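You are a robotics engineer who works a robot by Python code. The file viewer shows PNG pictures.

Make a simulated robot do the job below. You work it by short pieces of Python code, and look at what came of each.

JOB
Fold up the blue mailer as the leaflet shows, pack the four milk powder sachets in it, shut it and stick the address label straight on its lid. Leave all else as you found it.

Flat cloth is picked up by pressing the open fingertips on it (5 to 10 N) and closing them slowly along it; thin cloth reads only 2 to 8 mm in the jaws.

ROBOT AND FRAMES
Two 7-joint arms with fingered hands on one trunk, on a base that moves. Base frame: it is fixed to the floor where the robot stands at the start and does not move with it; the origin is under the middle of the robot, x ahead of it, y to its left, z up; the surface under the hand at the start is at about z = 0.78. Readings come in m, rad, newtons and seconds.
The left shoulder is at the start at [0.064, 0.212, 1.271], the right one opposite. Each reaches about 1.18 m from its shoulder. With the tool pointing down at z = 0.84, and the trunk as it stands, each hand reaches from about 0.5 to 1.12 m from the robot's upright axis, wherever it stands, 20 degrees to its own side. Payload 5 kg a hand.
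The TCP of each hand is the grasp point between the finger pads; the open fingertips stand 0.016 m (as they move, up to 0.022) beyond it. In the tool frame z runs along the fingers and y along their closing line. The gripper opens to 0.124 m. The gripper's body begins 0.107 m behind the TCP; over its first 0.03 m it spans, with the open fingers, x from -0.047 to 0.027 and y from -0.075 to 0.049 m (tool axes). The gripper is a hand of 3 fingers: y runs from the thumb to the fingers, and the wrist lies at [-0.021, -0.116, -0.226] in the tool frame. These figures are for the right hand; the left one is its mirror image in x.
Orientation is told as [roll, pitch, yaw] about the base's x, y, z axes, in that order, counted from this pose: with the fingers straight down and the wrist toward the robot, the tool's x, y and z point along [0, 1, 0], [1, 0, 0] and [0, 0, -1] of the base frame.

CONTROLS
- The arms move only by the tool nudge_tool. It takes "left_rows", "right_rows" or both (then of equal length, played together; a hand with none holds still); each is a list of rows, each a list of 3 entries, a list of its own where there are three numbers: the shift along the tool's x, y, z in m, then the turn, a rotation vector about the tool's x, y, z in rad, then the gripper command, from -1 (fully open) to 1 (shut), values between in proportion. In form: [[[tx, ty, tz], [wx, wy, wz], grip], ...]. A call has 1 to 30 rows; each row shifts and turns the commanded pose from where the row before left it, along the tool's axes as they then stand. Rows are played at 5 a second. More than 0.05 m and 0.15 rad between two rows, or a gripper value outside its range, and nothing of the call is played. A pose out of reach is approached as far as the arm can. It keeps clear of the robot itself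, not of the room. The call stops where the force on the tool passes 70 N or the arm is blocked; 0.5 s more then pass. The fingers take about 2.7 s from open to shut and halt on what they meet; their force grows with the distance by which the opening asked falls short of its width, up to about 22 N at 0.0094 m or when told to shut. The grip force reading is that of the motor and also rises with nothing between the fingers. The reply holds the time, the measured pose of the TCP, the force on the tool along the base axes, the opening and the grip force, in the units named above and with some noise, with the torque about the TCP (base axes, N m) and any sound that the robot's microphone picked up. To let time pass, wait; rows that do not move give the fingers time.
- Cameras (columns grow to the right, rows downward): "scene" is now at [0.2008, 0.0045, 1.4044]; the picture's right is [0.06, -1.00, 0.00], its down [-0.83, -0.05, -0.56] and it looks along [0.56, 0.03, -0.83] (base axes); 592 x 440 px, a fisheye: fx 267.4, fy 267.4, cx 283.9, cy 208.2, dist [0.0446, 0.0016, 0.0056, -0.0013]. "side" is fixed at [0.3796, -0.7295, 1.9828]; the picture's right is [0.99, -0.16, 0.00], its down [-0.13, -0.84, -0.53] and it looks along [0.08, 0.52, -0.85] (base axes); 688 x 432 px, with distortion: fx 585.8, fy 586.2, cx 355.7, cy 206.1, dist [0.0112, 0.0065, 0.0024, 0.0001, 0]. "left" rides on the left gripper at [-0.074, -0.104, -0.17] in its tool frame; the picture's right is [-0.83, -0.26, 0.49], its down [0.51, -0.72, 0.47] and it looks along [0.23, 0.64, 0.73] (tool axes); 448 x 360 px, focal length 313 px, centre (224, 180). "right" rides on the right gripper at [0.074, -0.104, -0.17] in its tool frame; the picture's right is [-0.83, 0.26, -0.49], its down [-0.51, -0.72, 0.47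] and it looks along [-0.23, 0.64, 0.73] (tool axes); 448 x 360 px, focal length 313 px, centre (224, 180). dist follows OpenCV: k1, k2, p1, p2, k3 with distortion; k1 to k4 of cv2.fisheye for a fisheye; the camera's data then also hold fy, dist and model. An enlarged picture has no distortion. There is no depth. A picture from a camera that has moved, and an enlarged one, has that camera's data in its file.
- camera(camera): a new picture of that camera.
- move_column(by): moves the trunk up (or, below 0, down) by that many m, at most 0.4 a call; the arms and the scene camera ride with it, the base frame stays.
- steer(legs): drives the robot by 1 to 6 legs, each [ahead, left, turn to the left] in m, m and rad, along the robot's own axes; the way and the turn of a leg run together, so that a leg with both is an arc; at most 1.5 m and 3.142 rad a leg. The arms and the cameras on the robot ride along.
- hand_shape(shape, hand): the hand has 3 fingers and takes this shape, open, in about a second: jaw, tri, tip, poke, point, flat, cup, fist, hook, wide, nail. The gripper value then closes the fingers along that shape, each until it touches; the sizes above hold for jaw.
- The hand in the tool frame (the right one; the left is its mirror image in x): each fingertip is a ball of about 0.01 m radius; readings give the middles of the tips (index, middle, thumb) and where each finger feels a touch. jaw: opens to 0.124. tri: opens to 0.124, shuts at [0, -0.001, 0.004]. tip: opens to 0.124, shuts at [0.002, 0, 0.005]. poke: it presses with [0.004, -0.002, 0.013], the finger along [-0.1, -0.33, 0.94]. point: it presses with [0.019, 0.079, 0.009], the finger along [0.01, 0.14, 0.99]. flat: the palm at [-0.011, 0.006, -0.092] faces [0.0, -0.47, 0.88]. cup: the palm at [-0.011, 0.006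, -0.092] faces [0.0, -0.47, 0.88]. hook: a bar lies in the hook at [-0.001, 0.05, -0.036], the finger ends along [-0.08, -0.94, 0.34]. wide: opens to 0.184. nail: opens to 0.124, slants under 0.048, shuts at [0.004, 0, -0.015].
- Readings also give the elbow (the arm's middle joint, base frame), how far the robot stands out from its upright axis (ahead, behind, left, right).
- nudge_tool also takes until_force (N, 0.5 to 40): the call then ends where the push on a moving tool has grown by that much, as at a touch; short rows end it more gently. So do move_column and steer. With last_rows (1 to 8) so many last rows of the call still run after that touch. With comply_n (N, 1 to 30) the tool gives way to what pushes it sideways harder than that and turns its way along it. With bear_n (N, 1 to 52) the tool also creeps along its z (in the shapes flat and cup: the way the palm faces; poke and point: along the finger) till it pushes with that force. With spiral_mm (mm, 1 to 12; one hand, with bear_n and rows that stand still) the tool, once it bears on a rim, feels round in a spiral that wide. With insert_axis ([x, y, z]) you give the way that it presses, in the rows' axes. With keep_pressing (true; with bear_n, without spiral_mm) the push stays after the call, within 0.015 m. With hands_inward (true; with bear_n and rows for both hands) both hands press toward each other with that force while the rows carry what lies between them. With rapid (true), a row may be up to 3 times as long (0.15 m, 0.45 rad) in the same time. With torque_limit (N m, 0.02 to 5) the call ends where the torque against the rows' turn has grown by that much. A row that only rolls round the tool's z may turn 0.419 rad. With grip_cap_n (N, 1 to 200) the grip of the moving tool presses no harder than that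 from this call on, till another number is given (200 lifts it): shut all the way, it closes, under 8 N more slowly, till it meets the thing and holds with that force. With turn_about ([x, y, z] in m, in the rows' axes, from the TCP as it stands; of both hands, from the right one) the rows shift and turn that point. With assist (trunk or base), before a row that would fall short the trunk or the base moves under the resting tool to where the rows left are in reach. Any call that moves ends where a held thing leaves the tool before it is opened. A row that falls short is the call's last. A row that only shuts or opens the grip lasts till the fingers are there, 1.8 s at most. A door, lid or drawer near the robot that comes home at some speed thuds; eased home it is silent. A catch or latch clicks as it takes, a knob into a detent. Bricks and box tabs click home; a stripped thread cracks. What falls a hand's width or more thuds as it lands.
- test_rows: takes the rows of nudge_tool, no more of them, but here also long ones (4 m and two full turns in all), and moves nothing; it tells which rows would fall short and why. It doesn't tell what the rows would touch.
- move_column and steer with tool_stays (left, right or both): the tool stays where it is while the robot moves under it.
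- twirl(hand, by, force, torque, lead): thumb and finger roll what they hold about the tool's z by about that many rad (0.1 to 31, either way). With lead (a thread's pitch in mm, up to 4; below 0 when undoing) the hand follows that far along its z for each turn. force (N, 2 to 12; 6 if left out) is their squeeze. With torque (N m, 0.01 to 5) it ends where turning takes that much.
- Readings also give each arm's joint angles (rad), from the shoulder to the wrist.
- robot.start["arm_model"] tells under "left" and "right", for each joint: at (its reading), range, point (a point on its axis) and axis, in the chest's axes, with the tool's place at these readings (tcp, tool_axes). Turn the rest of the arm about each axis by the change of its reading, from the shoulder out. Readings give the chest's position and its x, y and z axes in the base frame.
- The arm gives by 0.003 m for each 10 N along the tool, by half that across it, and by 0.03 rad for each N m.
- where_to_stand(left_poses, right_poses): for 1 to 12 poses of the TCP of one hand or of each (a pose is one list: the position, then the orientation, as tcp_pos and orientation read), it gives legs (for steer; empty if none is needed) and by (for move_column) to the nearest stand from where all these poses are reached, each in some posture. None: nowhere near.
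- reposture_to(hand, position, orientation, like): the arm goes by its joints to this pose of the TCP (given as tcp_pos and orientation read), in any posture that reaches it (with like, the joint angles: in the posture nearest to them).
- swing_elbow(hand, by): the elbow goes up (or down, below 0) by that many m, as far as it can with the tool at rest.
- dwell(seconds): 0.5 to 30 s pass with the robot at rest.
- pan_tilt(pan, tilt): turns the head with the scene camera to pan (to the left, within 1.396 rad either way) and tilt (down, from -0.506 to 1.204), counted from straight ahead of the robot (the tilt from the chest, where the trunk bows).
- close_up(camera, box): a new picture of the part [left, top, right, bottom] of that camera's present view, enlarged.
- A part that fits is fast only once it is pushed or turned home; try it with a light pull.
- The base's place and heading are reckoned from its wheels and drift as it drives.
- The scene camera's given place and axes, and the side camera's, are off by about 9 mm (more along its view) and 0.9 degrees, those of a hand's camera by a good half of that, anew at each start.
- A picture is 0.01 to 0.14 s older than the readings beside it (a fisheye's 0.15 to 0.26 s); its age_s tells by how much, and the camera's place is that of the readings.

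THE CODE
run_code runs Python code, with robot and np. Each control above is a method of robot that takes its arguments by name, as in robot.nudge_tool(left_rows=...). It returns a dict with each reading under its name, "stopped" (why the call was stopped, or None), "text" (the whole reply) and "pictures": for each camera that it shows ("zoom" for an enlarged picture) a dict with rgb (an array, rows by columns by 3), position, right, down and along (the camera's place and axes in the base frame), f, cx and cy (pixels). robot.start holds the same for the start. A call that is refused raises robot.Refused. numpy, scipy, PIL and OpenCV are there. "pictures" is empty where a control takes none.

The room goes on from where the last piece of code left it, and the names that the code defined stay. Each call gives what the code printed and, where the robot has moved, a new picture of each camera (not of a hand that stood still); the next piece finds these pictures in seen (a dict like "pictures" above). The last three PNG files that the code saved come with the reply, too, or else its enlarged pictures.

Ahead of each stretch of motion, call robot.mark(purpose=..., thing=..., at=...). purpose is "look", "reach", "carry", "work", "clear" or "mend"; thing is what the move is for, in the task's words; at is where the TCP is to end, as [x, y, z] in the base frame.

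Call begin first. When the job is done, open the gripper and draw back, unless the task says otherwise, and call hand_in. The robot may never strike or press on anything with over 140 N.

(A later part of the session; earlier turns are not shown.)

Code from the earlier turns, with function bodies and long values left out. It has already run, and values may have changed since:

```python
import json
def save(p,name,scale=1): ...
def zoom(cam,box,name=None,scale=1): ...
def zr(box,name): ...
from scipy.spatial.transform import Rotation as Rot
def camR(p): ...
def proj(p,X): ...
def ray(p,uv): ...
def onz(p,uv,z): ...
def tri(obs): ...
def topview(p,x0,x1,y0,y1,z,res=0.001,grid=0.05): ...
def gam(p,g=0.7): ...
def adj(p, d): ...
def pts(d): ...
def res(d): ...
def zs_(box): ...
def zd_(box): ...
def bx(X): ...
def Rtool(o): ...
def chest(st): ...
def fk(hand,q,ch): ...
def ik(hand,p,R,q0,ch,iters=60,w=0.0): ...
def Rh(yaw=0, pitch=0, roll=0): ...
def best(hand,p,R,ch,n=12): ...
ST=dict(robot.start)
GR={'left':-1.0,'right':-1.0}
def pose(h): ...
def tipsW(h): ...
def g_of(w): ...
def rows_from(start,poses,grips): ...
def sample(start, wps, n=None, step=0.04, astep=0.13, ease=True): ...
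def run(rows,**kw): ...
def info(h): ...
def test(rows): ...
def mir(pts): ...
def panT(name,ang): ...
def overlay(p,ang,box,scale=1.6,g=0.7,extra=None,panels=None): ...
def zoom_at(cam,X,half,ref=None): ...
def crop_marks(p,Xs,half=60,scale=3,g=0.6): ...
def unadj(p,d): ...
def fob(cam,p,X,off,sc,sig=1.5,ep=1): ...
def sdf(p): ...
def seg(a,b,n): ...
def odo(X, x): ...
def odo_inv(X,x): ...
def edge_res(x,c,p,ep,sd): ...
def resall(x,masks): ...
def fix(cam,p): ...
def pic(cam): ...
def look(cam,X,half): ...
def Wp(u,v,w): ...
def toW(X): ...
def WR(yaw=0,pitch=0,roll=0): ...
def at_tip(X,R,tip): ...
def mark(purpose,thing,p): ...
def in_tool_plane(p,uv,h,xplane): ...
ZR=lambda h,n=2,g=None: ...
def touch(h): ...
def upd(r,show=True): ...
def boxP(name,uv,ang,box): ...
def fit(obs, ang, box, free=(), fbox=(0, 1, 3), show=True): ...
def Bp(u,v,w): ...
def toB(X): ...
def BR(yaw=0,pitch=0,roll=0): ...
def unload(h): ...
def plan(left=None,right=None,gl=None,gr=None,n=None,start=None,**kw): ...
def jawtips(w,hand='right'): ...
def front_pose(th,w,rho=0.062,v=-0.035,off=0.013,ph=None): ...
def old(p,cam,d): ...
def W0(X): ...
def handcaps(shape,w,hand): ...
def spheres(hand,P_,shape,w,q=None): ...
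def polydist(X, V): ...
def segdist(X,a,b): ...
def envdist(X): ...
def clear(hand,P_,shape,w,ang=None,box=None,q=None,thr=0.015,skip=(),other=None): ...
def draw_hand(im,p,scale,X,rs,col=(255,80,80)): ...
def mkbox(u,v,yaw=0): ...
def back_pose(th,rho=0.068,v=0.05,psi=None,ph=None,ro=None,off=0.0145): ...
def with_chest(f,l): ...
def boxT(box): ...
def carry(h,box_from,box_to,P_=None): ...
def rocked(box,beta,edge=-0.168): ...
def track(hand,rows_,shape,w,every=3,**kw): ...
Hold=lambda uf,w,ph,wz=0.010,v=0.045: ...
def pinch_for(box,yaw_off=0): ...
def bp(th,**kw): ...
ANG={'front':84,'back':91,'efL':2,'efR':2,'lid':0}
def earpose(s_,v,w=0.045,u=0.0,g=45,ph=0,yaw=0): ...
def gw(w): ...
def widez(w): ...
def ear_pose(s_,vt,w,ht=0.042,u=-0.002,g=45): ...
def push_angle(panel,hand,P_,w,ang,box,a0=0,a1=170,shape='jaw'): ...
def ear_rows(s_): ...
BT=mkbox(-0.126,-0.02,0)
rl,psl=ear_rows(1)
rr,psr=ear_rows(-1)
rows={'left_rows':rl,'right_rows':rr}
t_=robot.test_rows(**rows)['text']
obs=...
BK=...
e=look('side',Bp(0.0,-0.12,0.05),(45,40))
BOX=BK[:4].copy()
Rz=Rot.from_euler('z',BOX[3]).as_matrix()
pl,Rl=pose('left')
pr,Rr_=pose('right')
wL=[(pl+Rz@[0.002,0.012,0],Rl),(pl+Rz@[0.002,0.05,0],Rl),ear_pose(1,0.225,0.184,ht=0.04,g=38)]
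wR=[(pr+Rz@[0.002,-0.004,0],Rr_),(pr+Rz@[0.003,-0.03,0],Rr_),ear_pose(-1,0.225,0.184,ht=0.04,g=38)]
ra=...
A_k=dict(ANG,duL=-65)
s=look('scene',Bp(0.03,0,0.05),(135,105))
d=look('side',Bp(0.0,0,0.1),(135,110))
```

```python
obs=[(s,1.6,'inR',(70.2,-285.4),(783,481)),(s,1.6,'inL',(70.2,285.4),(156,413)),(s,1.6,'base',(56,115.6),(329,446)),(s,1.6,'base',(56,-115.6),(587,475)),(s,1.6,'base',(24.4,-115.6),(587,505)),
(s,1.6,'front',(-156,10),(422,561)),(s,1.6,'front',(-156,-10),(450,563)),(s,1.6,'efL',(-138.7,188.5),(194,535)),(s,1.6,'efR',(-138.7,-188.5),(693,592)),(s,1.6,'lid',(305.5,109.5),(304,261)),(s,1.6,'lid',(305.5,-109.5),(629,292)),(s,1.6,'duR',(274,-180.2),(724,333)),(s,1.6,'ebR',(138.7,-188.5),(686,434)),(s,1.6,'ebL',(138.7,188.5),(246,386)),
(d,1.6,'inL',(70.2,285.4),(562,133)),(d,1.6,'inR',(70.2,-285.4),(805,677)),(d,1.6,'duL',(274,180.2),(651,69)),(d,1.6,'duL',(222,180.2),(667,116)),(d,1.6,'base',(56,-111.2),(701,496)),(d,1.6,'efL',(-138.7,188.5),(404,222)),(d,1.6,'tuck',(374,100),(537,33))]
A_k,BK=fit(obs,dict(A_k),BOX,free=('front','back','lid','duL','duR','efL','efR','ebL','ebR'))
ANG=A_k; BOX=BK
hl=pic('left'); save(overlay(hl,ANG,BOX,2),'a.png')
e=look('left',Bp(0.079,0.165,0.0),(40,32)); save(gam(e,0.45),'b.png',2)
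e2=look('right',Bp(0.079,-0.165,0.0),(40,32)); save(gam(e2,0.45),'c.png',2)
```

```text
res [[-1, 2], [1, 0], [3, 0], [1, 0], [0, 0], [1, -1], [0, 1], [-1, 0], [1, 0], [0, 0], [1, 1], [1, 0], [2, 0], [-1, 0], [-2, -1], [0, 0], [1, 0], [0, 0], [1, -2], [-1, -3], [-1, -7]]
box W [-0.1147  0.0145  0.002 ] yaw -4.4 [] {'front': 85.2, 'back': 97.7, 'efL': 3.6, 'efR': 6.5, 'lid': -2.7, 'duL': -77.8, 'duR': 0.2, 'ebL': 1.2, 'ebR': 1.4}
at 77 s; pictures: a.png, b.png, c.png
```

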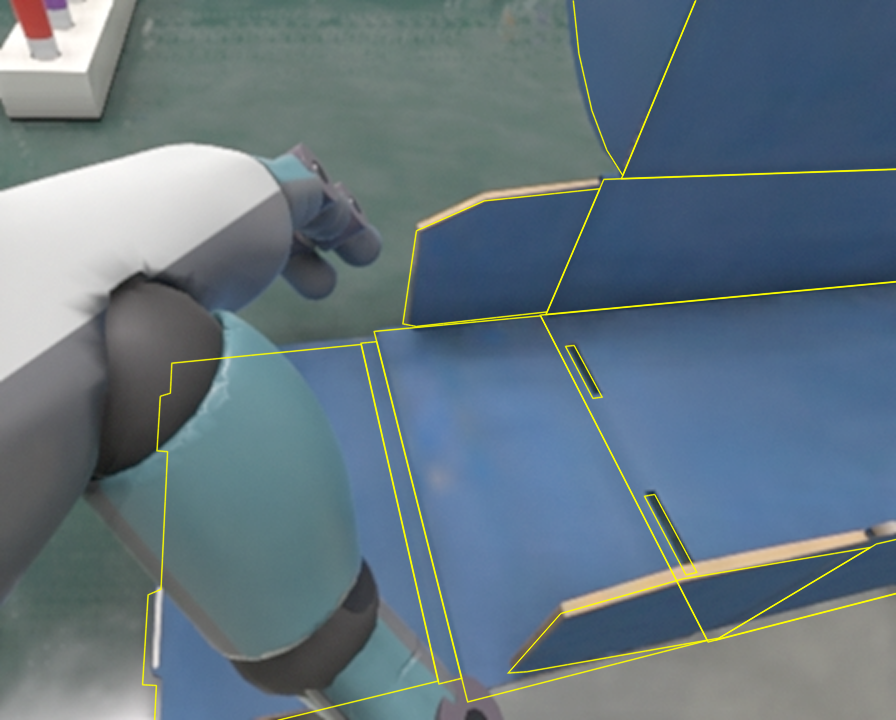

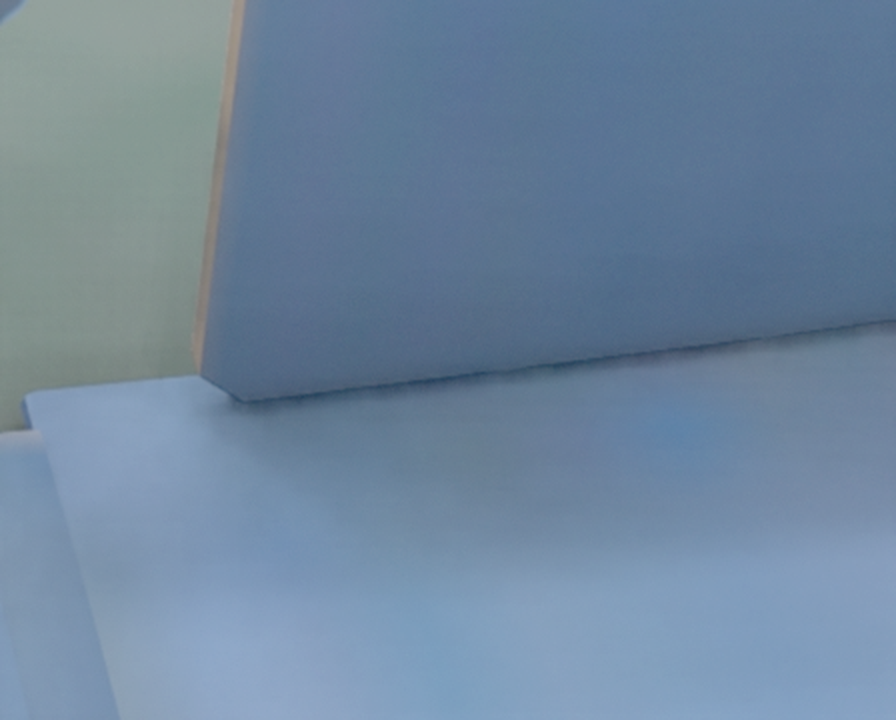

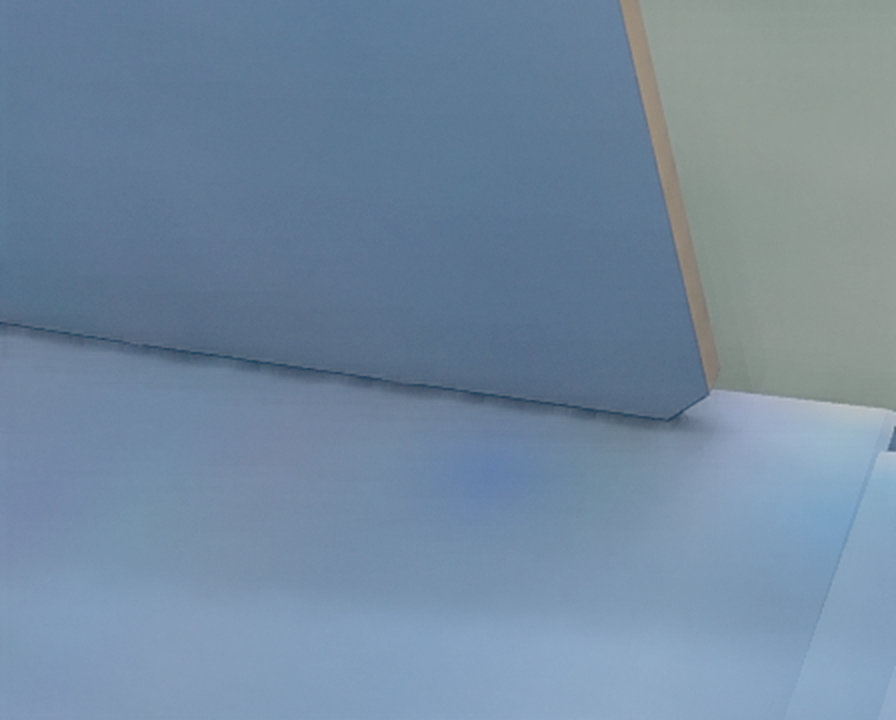

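```python
def widetips(w,hand):
    t_=jawtips(min(w,0.124),hand); y=w/2+0.0103; t_[:,1]=[y,y,-y]; t_[:,2]+=widez(w)-0.004; return t_
def by_thumb(h,X,R_,w): return at_tip(X,R_,widetips(w,h)[2])
def build(h,keys,ns):
    # keys: list of (pose,width); ns rows per leg -> poses, widths
    P0=pose(h); w0=ST[h+'_width']; ps=[];ws=[]
    for (P1,w1),n in zip(keys,ns):
        for i in range(1,n+1):
            f=i/n; ps.append((P0[0]+(P1[0]-P0[0])*f,P0[1]@Rot.from_rotvec(f*Rot.from_matrix(P0[1].T@P1[1]).as_rotvec()).as_matrix())); ws.append(w0+(w1-w0)*f)
        P0,w0=P1,w1
    return ps,ws
def smooth(ps,h,it=1):
    for _ in range(it):
        Q=[pose(h)]+ps; out=[]
        for i in range(1,len(Q)-1):
            a,b,c=Q[i-1],Q[i],Q[i+1]
            rv=0.25*(Rot.from_matrix(b[1].T@a[1]).as_rotvec()+Rot.from_matrix(b[1].T@c[1]).as_rotvec())
            out.append((0.25*a[0]+0.5*b[0]+0.25*c[0],b[1]@Rot.from_rotvec(rv).as_matrix()))
        ps=out+[ps[-1]]
    return ps
def check(h,ps,ws,ang=None,box=None,every=2,shape='jaw',**kw):
    q=ST[h+'_joint angles']
    for i,(P_,w) in enumerate(zip(ps,ws)):
        q,e=ik(h,*P_,q,chest(ST))
        if i%every==0 or i==len(ps)-1:
            c_=clear(h,P_,shape,w,ang,box,q,**kw)
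            if c_ or e>1e-3 or i==len(ps)-1: print('  ',h,i,'e%.3f'%e,q.round(2) if (e>1e-3 or i==len(ps)-1) else '',c_)
def mkrows(h,ps,ws,g=None):
    g=g or gw; rows=rows_from(pose(h),ps,[g(w) for w in ws])
    print('  max step',round(max(np.linalg.norm(r_[0]) for r_ in rows),3),round(max(np.linalg.norm(r_[1]) for r_ in rows),3),len(rows)); return rows
h='right'; print(toB(tipsW('right')),toB(tipsW('left')))
keys=[(by_thumb(h,Bp(-0.125,-0.235,0.08),BR(0,10,25),0.135),0.135),(by_thumb(h,Bp(-0.08,-0.13,0.112),BR(0,22,10),0.09),0.09),(by_thumb(h,Bp(-0.048,-0.025,0.105),BR(0,25,0),0.07),0.07),(by_thumb(h,Bp(-0.036,-0.012,0.028),BR(0,25,0),0.07),0.07),(by_thumb(h,Bp(-0.03,-0.012,0.010),BR(0,25,0),0.07),0.07)]
ps,ws=build(h,keys,[4,4,3,3,2]); ps=smooth(ps,h); check(h,ps,ws,ANG,BOX,every=1)
for w in (0.085,0.09,0.095):
    P_=by_thumb(h,Bp(-0.03,-0.012,0.012),BR(0,25,0),w); print(w,[ (b_,[c_ for c_ in clear(h,P_,'jaw',w,dict(ANG,back=b_),BOX,thr=0.004) if 'back' in c_ or 'lid' in c_]) for b_ in (88,84,80)])
```

```text
[[ 0.0909 -0.2252  0.0438]
 [ 0.0908 -0.2438  0.0276]
 [-0.1138 -0.2368  0.0407]] [[ 0.0836  0.2097  0.0465]
 [ 0.0852  0.2282  0.03  ]
 [-0.121   0.2145  0.0414]]
   right 3 e0.002 [ 0.26  1.2  -0.43  2.49  0.18 -0.89  1.51] []
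   right 4 e0.019 [ 0.33  1.09 -0.47  2.49  0.15 -0.99  1.41] []
   right 5 e0.030 [ 0.37  0.9  -0.48  2.49  0.08 -1.14  1.25] []
   right 6 e0.035 [ 0.36  0.65 -0.46  2.49 -0.05 -1.28  1.02] ['efR/th0 14']
   right 7 e0.030 [ 0.34  0.39 -0.46  2.49 -0.23 -1.35  0.78] []
   right 8 e0.013 [ 0.33  0.25 -0.51  2.49 -0.38 -1.39  0.65] ['duR/mid2 14']
   right 9 e0.000  ['lid/mid2 10']
   right 10 e0.000  ['lid/mid2 7']
   right 11 e0.000  ['front/th1 15', 'lid/mid2 4']
   right 12 e0.000  ['front/th2 5', 'lid/mid2 2']
   right 13 e0.000  ['front/th2 -4', 'back/mid1 3', 'lid/mid2 0']
   right 14 e0.000  ['table/th0 8', 'base/th0 5', 'front/th2 -4', 'back/mid1 0', 'lid/mid2 -2']
   right 15 e0.000 [ 0.35  0.17 -0.69  2.21 -0.65 -1.25  0.76] ['table/th0 -1', 'base/th0 -4', 'front/th2 -3', 'back/mid1 -3', 'lid/mid2 -4']
0.085 [(88, ['back/mid1 -4', 'lid/mid1 -2']), (84, ['back/mid1 1', 'lid/mid1 3']), (80, [])]
0.09 [(88, ['back/mid1 -8', 'lid/mid1 -6']), (84, ['back/mid1 -3', 'lid/mid1 -1']), (80, ['back/mid1 2'])]
0.095 [(88, ['back/mid1 -13', 'lid/mid1 -11']), (84, ['back/mid1 -7', 'lid/mid1 -6']), (80, ['back/mid1 -2', 'lid/mid1 -1'])]
at 77 s; pictures: none, as the robot has not moved
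```

```python
keys=[(by_thumb(h,Bp(-0.075,-0.245,0.075),BR(0,8,22),0.10),0.10),(by_thumb(h,Bp(-0.045,-0.215,0.088),BR(0,14,12),0.05),0.05),(by_thumb(h,Bp(-0.042,-0.04,0.088),BR(0,18,0),0.045),0.045),(by_thumb(h,Bp(-0.028,-0.012,0.045),BR(0,18,0),0.045),0.045),(by_thumb(h,Bp(-0.024,-0.012,0.018),BR(0,18,0),0.045),0.045),(by_thumb(h,Bp(-0.024,-0.012,0.0105),BR(0,18,0),0.045),0.045)]
ps,ws=build(h,keys,[6,4,5,2,2,1]); ps=smooth(ps,h); check(h,ps,ws,ANG,BOX,every=1)
for w in (0.065,0.07,0.075):
    P_=by_thumb(h,Bp(-0.024,-0.012,0.012),BR(0,18,0),w); print(w,[ (b_,[c_ for c_ in clear(h,P_,'jaw',w,dict(ANG,back=b_),BOX,thr=0.004) if 'back' in c_ or 'lid' in c_]) for b_ in (88,84,80)])
rr=mkrows(h,ps,ws); print(robot.test_rows(right_rows=rr)['text'])
```

```text
right 0 e0.000  ['table/mid0 13', 'inR/mid0 14']
   right 9 e0.002 [ 0.51  1.   -0.6   2.49  0.1  -1.24  1.29] []
   right 10 e0.003 [ 0.56  0.88 -0.65  2.49  0.03 -1.36  1.21] []
   right 11 e0.000  ['duR/mid2 7']
   right 12 e0.000  ['duR/mid2 8']
   right 13 e0.000  ['lid/mid2 9', 'duR/mid2 14']
   right 14 e0.000  ['lid/mid2 9']
   right 15 e0.000  ['lid/mid2 5']
   right 16 e0.000  ['front/th2 8', 'back/mid1 13', 'lid/mid2 1']
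   right 17 e0.000  ['front/th2 5', 'back/mid1 7', 'lid/mid2 -1']
   right 18 e0.000  ['table/th0 8', 'base/th0 5', 'front/th2 5', 'back/mid1 3', 'lid/mid2 -1']
   right 19 e0.000 [ 0.72  0.44 -1.03  2.21 -0.39 -1.57  1.11] ['table/th0 -1', 'base/th0 -4', 'front/th2 4', 'back/mid2 0', 'lid/mid2 -1']
0.065 [(88, ['back/mid1 0', 'lid/mid2 -1']), (84, []), (80, [])]
0.07 [(88, ['back/mid1 -4', 'lid/mid2 -4']), (84, ['back/mid1 1', 'lid/mid2 2']), (80, [])]
0.075 [(88, ['back/mid1 -8', 'lid/mid2 -8']), (84, ['back/mid1 -4', 'lid/mid1 -2']), (80, ['back/mid1 0', 'lid/mid1 4'])]
  max step 0.035 0.054 20
every row is in reach
right fingertips at the last pose, as now bent (base frame): [[0.32, 0.149, 0.854], [0.327, 0.126, 0.853], [0.136, 0.088, 0.792]]
at 77 s; pictures: scene, side
```

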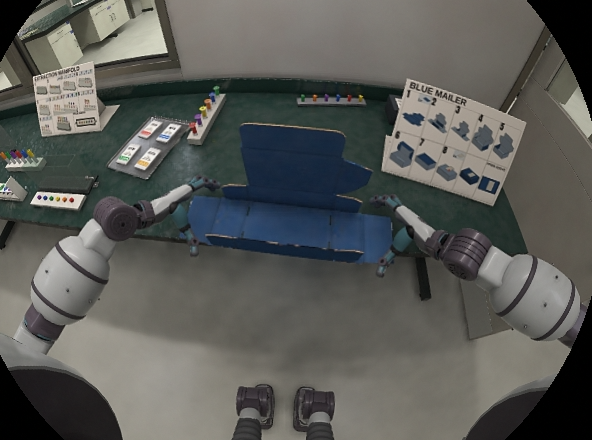

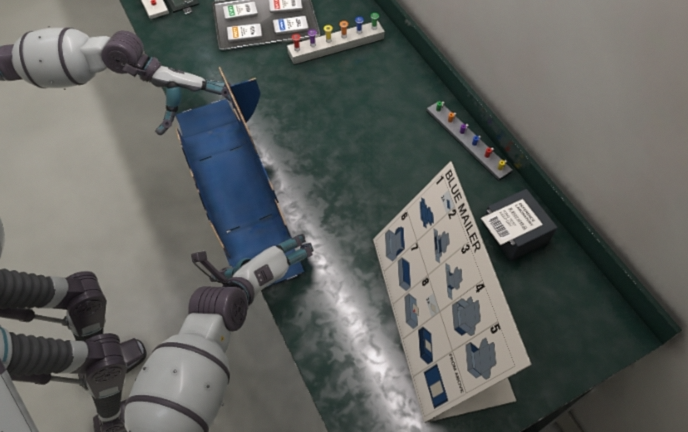

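```python
mark('work','hold the blue mailer down',ps[-1][0])
rr=rows_from(pose(h),ps,[gw(0.045)]*len(ps))
r=run({'right_rows':rr[:10]})
if ST['right_width']<0.06:
    r=run({'right_rows':rows_from(pose(h),ps[10:],[gw(0.045)]*10)}); print(toB(tipsW('right')),ST.get('right_touch'),ST['right_fingertips'])
    s=look('scene',Bp(0.03,0,0.05),(135,105)); save(overlay(s,ANG,BOX),'a.png')
    hl=pic('left'); save(overlay(hl,ANG,BOX,2,extra=tipsW('right')),'b.png')
```

```text
t=79.8 stopped: None []
  right p [ 0.2731 -0.0787  0.8781] o [ 12.5 -13.3  12.9] F [-0.3, 0.4, 0.0] T [0.0, 0.03, -0.02] w 0.0534 gf 3.3 elb [0.0363, -0.6118, 1.0025] q [0.52, 1.009, -0.613, 2.498, 0.106, -1.241, 1.302]
t=82.4 stopped: None []
  right p [0.2317 0.1156 0.8086] o [  0.2 -17.6  15.9] F [-0.6, -0.2, 9.5] T [-0.07, 0.31, 0.02] w 0.0463 gf 0.0 elb [0.0545, -0.3763, 0.8555] q [0.74, 0.445, -1.04, 2.222, -0.37, -1.59, 1.122]
[[ 0.0339 -0.0034  0.0329]
 [ 0.0341 -0.0282  0.0327]
 [-0.0269 -0.0121  0.0145]] [None, None, [0.0054, -0.0359, 0.0166]] [[0.0085, 0.0316, 0.0045], [-0.0163, 0.0317, 0.0047], [-0.0001, -0.0319, 0.0036]]
at 82 s; pictures: scene, right, side, a.png, b.png
```

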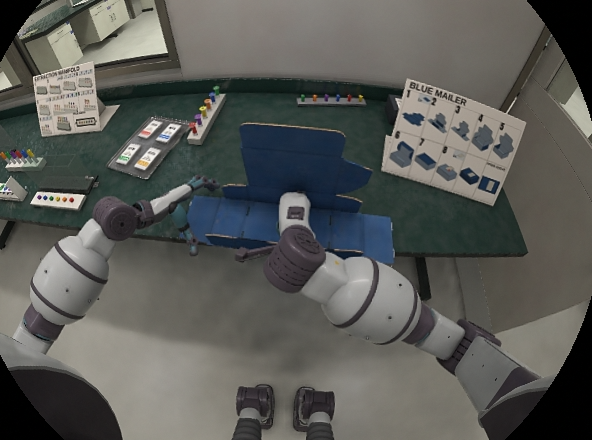

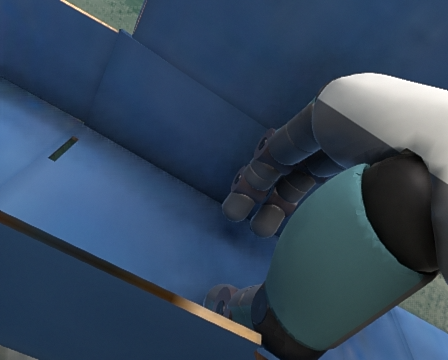

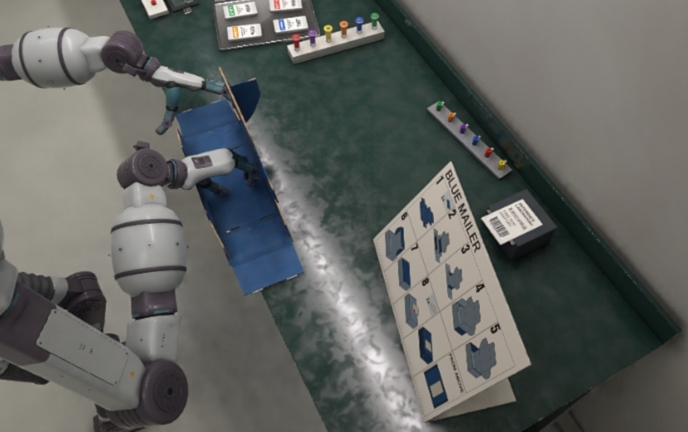

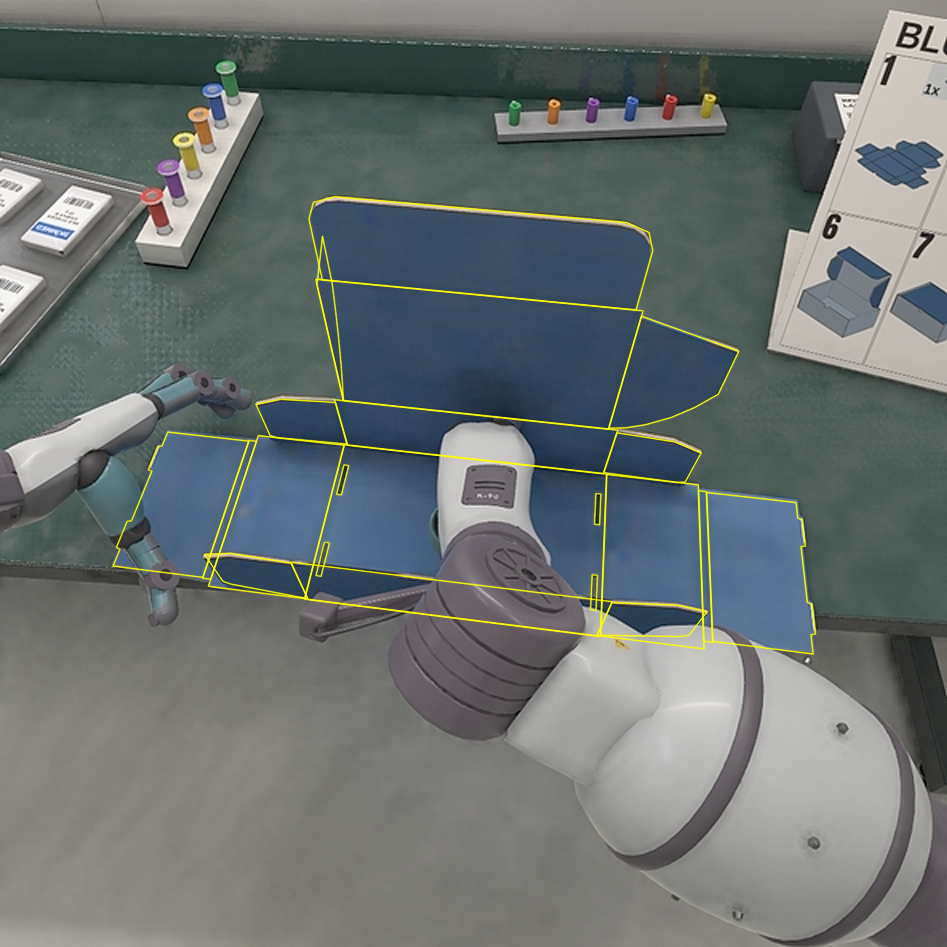

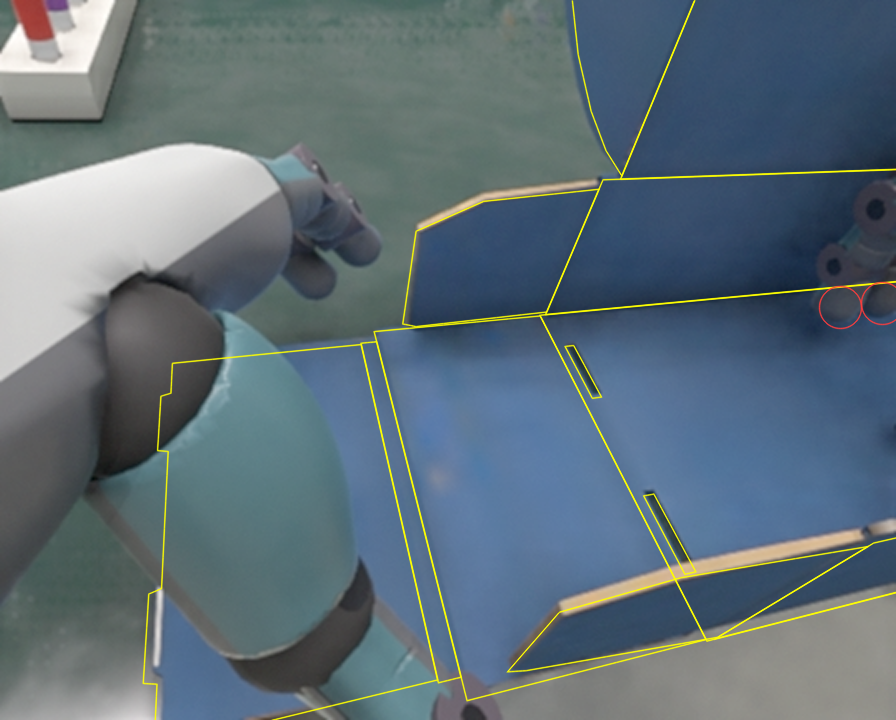

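```python
pr,Rr_=pose('right')
n_=6
rr=[[[0,0.0165/4,0],[0,0,0],gw(0.046+0.033*(i+1)/4)] for i in range(4)]+[[[0,0,0],[0,0,0],gw(0.079)]]*2
keys=[(ear_pose(1,0.222,0.184,ht=0.028,g=32,u=-0.001),0.184),(ear_pose(1,0.21,0.184,ht=0.026,g=30,u=-0.001),0.184)]
ps,ws=build('left',keys,[4,2]); check('left',ps,ws,None,None)
mark('reach','blue mailer left ears',ps[-1][0])
r=run({'right_rows':rr,'left_rows':mkrows('left',ps,ws)}); print(toB(tipsW('right')),ST.get('right_touch'),toB(tipsW('left')))
A_k=dict(ANG,back=85,lid=-3)
hl=pic('left'); save(overlay(hl,A_k,BOX,2,extra=tipsW('right')),'a.png')
d=look('side',Bp(0.0,0,0.1),(135,110)); save(overlay(d,A_k,BOX),'b.png')
```

```text
left 0 e0.000  ['table/mid0 0']
   left 2 e0.000  ['table/mid0 -6']
   left 4 e0.000  ['table/mid0 -10']
   left 5 e0.000 [ 0.32  0.82 -0.19  2.1   0.92 -0.91  0.57] ['table/mid0 -10']
  max step 0.006 0.025 6
t=84.1 stopped: None []
  right p [0.2523 0.1195 0.8143] o [  0.2 -17.4  15.5] F [4.2, 0.5, 12.0] T [-0.03, 0.41, -0.05] w 0.0805 gf 0.1 elb [0.0692, -0.3703, 0.8606] q [0.771, 0.443, -1.021, 2.201, -0.33, -1.583, 1.115]
  left p [0.1701 0.3187 0.7911] o [-30.    0.1  15.8] F [0.7, 0.6, -0.2] T [-0.05, 0.03, -0.02] w 0.1833 gf 0.1 elb [-0.4143, 0.4609, 0.9405] q [0.319, 0.82, -0.192, 2.108, 0.915, -0.916, 0.579]
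[[ 0.0721 -0.005   0.0432]
 [ 0.0742 -0.0282  0.0456]
 [-0.0234 -0.0139  0.0136]] [None, [-0.015, 0.0751, -0.0054], [0.0047, -0.0555, 0.0151]] [[ 0.0993  0.2025  0.031 ]
 [ 0.101   0.2231  0.0172]
 [-0.1042  0.2093  0.027 ]]
at 84 s; pictures: scene, right, left, side, a.png, b.png
```

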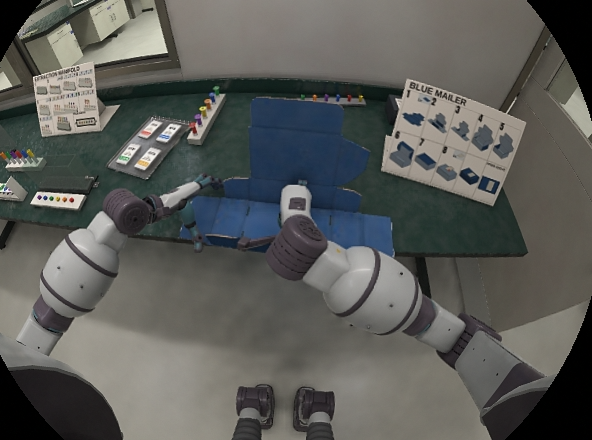

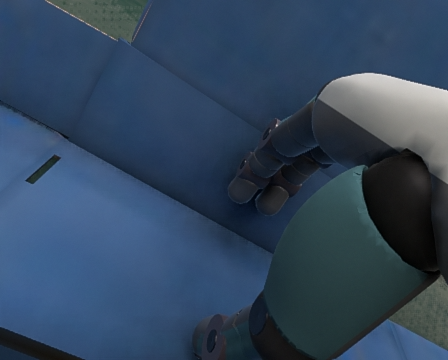

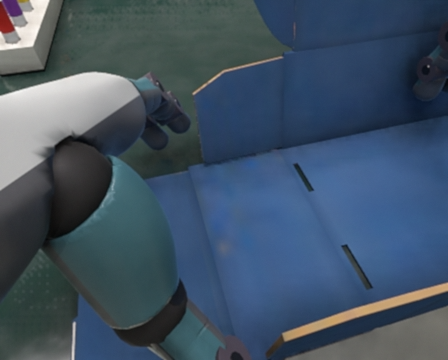

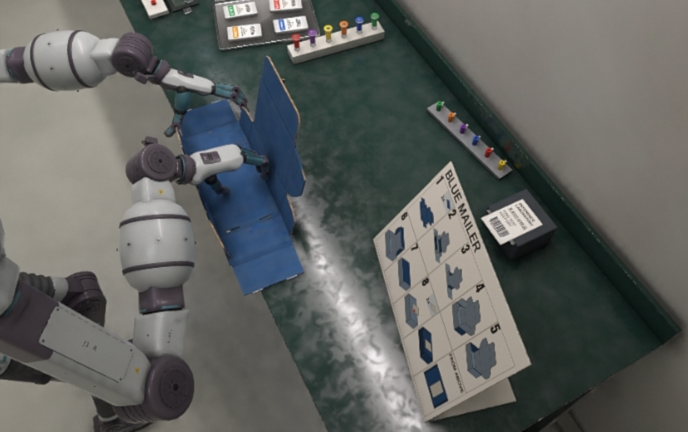

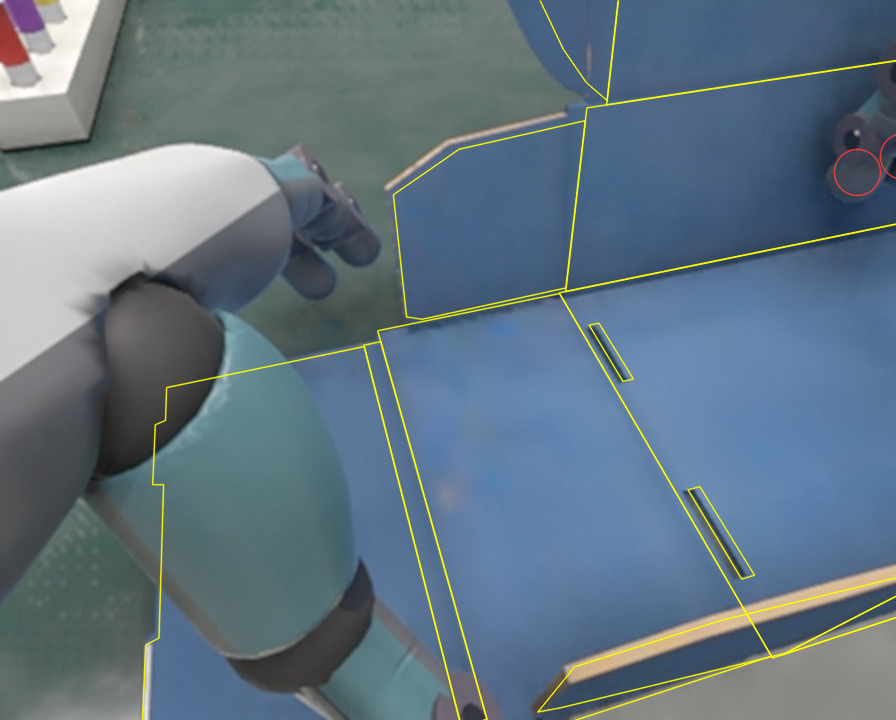

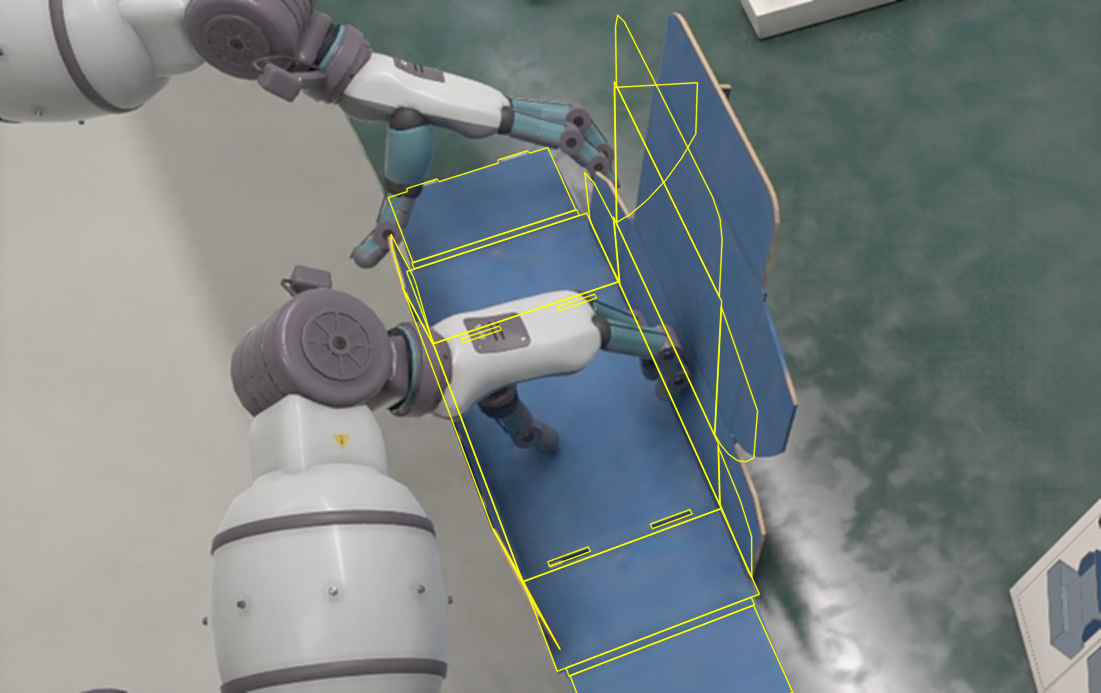

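```python
def ear_keys(s_,g=30):
    out=[]
    for w in np.linspace(0.17,0.03,12):
        al=np.interp(-(w/2+0.01),-np.array([0.0922,0.0619,0.036,0.0217]),[0,30,60,90]); a_=np.radians(al)
        vt=0.118+0.058*np.cos(a_)+0.0135*np.sin(a_)-0.002*(al>45)
        out.append((ear_pose(s_,vt,w,ht=np.interp(al,[0,60],[0.026,0.038]),u=0.001,g=g),w))
    return out
EK=ear_keys(1)
ps=[ear_pose(1,0.198,0.184,ht=0.026,u=0.003,g=30),ear_pose(1,0.183,0.184,ht=0.026,u=0.003,g=30),ear_pose(1,0.176,0.184,ht=0.026,u=0.003,g=30)]+[k_[0] for k_ in EK[:8]]
ws=[0.184]*3+[k_[1] for k_ in EK[:8]]
rl=mkrows('left',ps,ws)
rr=[[[0,-0.0025,0],[0,0,0],gw(0.074)],[[0,-0.002,0],[0,0,0],gw(0.07)]]+[[[0,0,0],[0,0,0],gw(0.07)]]*(len(rl)-2)
mark('work','blue mailer left ears',ps[-1][0])
r=run({'left_rows':rl,'right_rows':rr}); print(toB(tipsW('left')),ST.get('left_touch'))
A_k=dict(ANG,back=84,lid=-3,efL=48,ebL=52)
hl=pic('left'); save(overlay(hl,A_k,BOX,2,extra=tipsW('left')),'a.png')
s=look('scene',Bp(0.0,0.08,0.05),(75,60)); save(overlay(s,A_k,BOX),'b.png')
```

```text
max step 0.015 0.002 11
t=86.9 stopped: None []
  left p [0.1803 0.2921 0.8194] o [-30.    0.1  15.7] F [0.6, 0.5, 0.8] T [-0.02, 0.06, -0.01] w 0.1199 gf 13.7 elb [-0.3976, 0.4576, 0.9325] q [0.367, 0.794, -0.213, 2.168, 0.864, -0.995, 0.653]
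  right p [0.2471 0.1179 0.8128] o [  0.2 -17.7  15.6] F [3.2, -0.3, 10.5] T [-0.06, 0.35, 0.04] w 0.0702 gf 0.0 elb [0.0669, -0.3712, 0.8619] q [0.764, 0.445, -1.026, 2.208, -0.342, -1.583, 1.117]
[[ 0.0571  0.1612  0.0361]
 [ 0.0614  0.182   0.0261]
 [-0.0648  0.1714  0.037 ]] [[-0.0121, 0.0481, 0.0089], None, [-0.0043, -0.0571, 0.0026]]
at 88 s; pictures: scene, right, left, side, a.png, b.png
```

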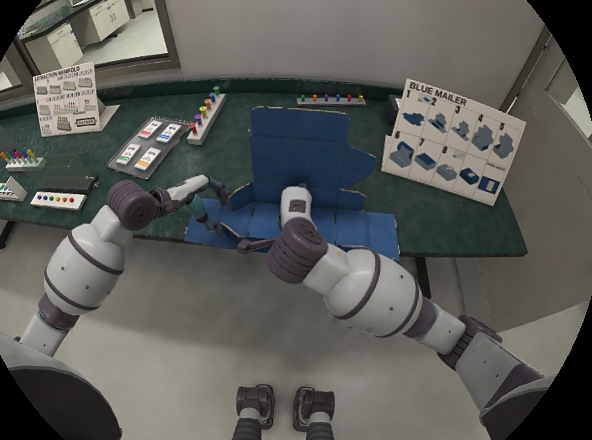

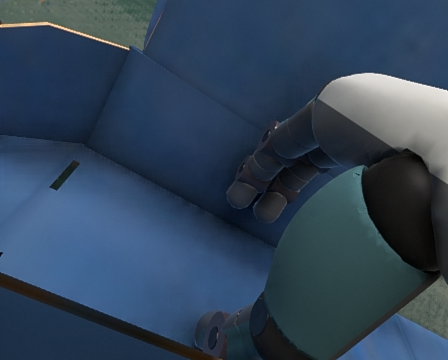

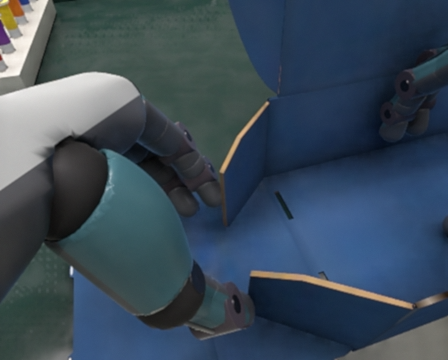

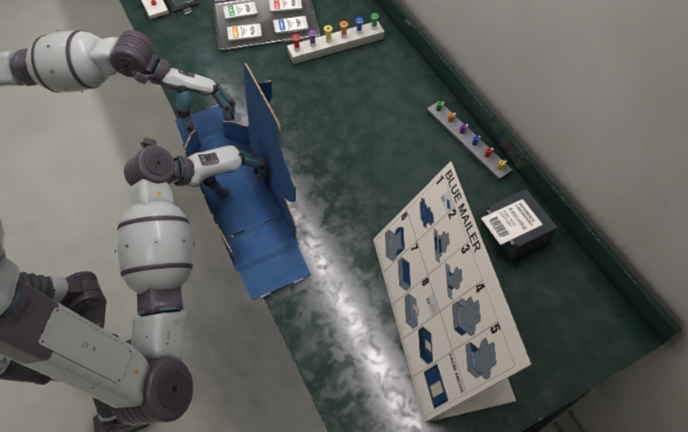

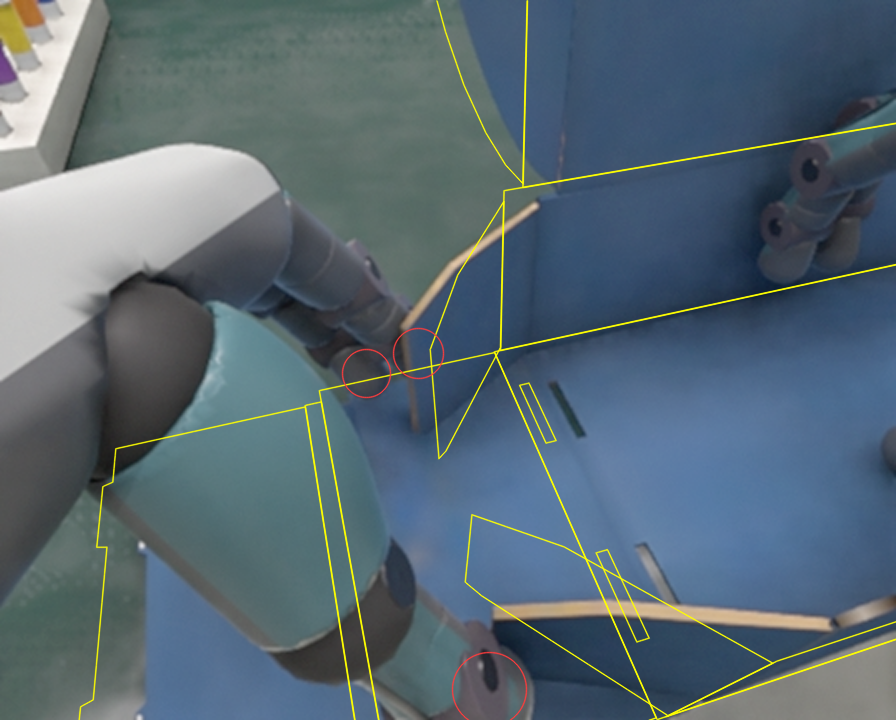

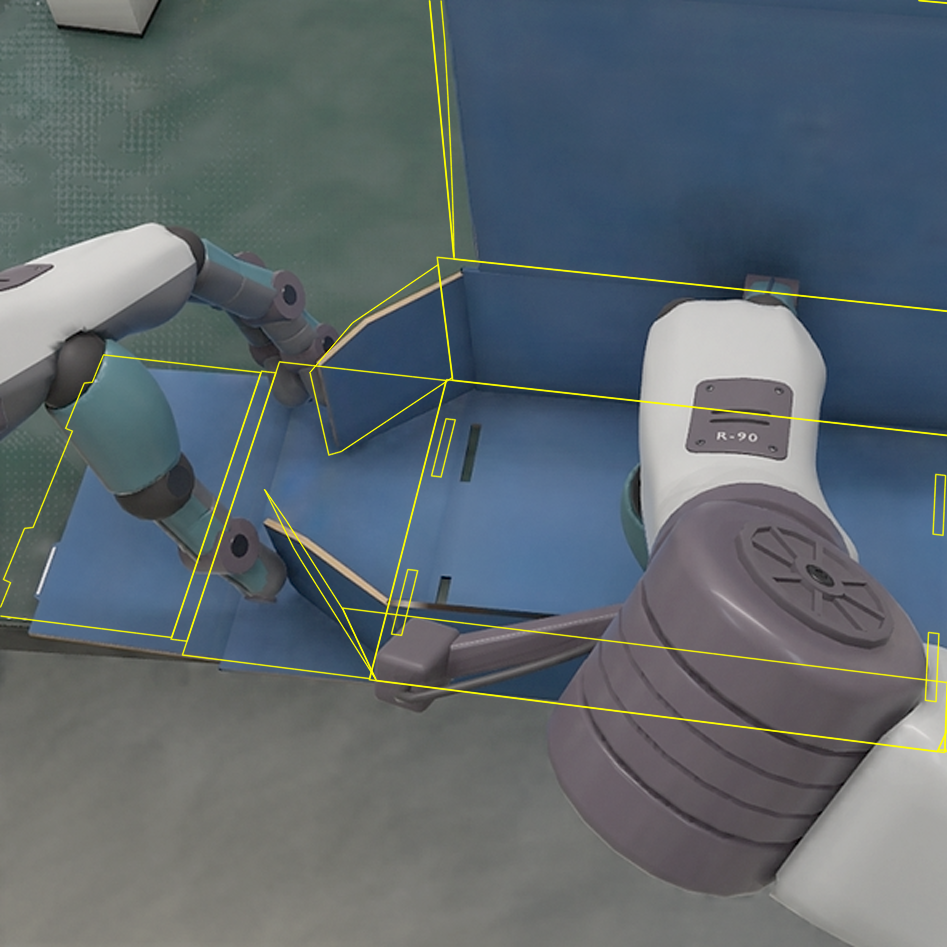

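```python
import re
def tips_now(h):
    t_=robot.test_rows(**{h+'_rows':[[[0,0,0],[0,0,0],GR[h]]]})['text']
    return np.array(json.loads(re.search(r'\(base frame\): (\[\[.*\]\])',t_).group(1)))
d=look('side',Bp(0.0,0,0.05),(120,100))
obs=[(hl,2,'base',(56,115.6),(549,383)),(hl,2,'base',(24.4,111.2),(585,435)),(hl,2,'base',(-24.4,115.6),(636,545)),(hl,2,'ebL',(138.7,188.5),(406,329)),(hl,2,'ebL',(151.3,164),(455,268)),(hl,2,'ebL',(154,117),(539,208)),(hl,2,'efL',(-138.7,188.5),(495,605)),(hl,2,'efL',(-154,117),(832,618)),
(s,1.6,'base',(56,115.6),(473,424)),(s,1.6,'inL',(-70.2,285.4),(30,633)),(s,1.6,'inL',(70.2,285.4),(135,366)),(s,1.6,'efL',(-138.7,188.5),(269,519)),(s,1.6,'ebL',(138.7,188.5),(320,365)),(s,1.6,'ebL',(154,117),(464,273))]
A_k,BK=fit(obs,A_k,BOX,free=('front','back','efL','ebL'))
ANG=A_k; BOX=BK; print(toB(tips_now('left')),toB(tips_now('right')))
save(overlay(d,ANG,BOX,extra=tips_now('left')),'a.png')
```

```text
res [[0, -2], [4, -1], [1, -1], [2, 2], [1, -1], [1, -5], [0, -5], [-1, 1], [0, 0], [0, 0], [-10, 2], [-19, 21], [-10, -14], [0, 4]]
box W [-0.1133 -0.0006  0.002 ] yaw -2.7 [] {'front': 89.3, 'back': 87.2, 'efL': 24.9, 'efR': 6.5, 'lid': -3.0, 'duL': -77.8, 'duR': 0.2, 'ebL': 30.2, 'ebR': 1.4}
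[[ 0.0389  0.1757  0.038 ]
 [ 0.0433  0.1963  0.028 ]
 [-0.0406  0.186   0.034 ]] [[ 0.0586  0.0081  0.037 ]
 [ 0.0589 -0.014   0.037 ]
 [-0.029   0.0031  0.011 ]]
at 88 s; pictures: scene, left, side, a.png
```

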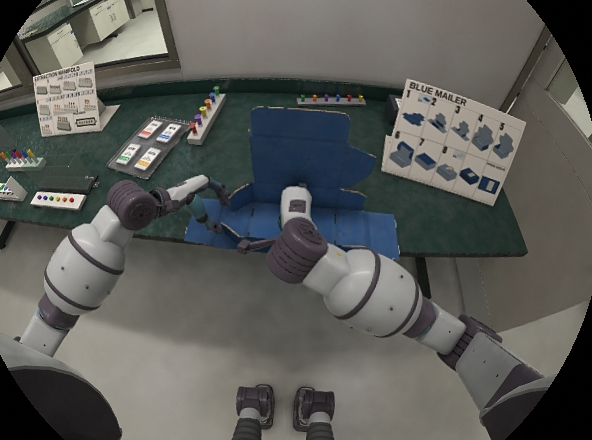

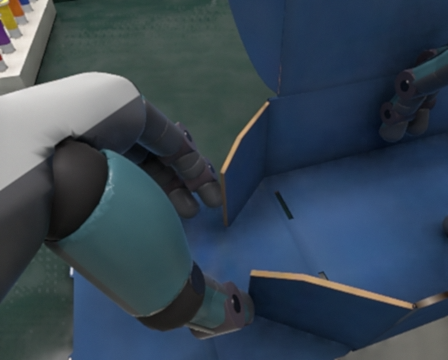

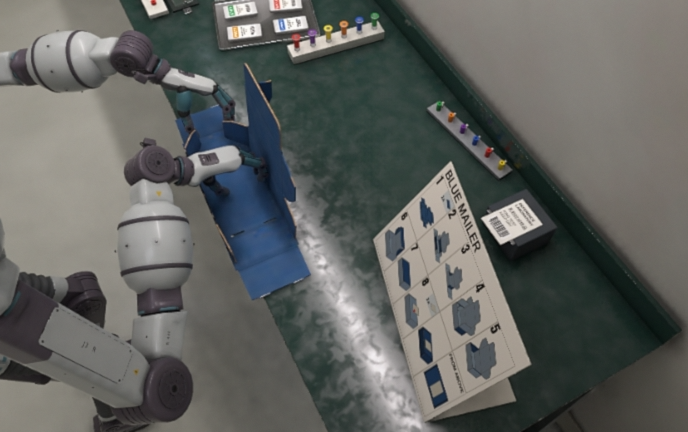

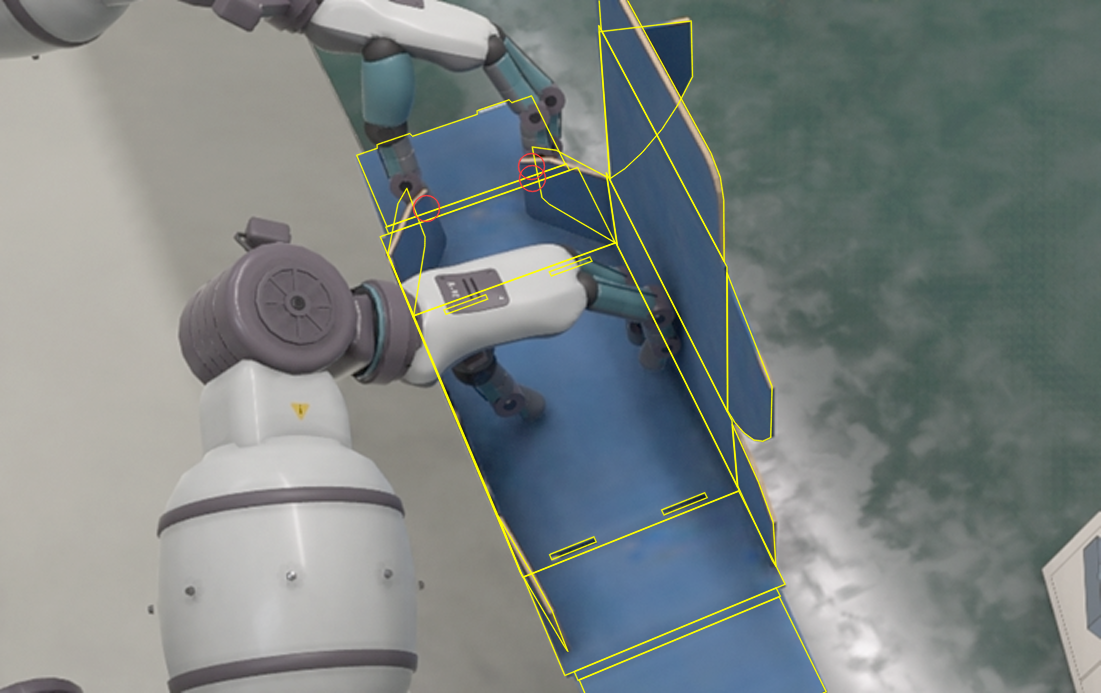

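```python
hl=pic('left'); hr=pic('right'); s=look('scene',Bp(0.0,0.13,0.04),(45,40)); d=look('side',Bp(0.0,0.14,0.04),(40,32))
tl=tips_now('left'); print(toB(tl))
A_k=dict(ANG,efL=45,ebL=45)
save(overlay(hl,A_k,BOX,2,extra=tl),'a.png'); save(overlay(s,A_k,BOX,extra=tl),'b.png'); save(overlay(d,A_k,BOX,extra=tl),'c.png')
```

```text
[[ 0.0389  0.1757  0.038 ]
 [ 0.0433  0.1963  0.028 ]
 [-0.0406  0.186   0.034 ]]
at 88 s; pictures: scene, side, a.png, b.png, c.png
```

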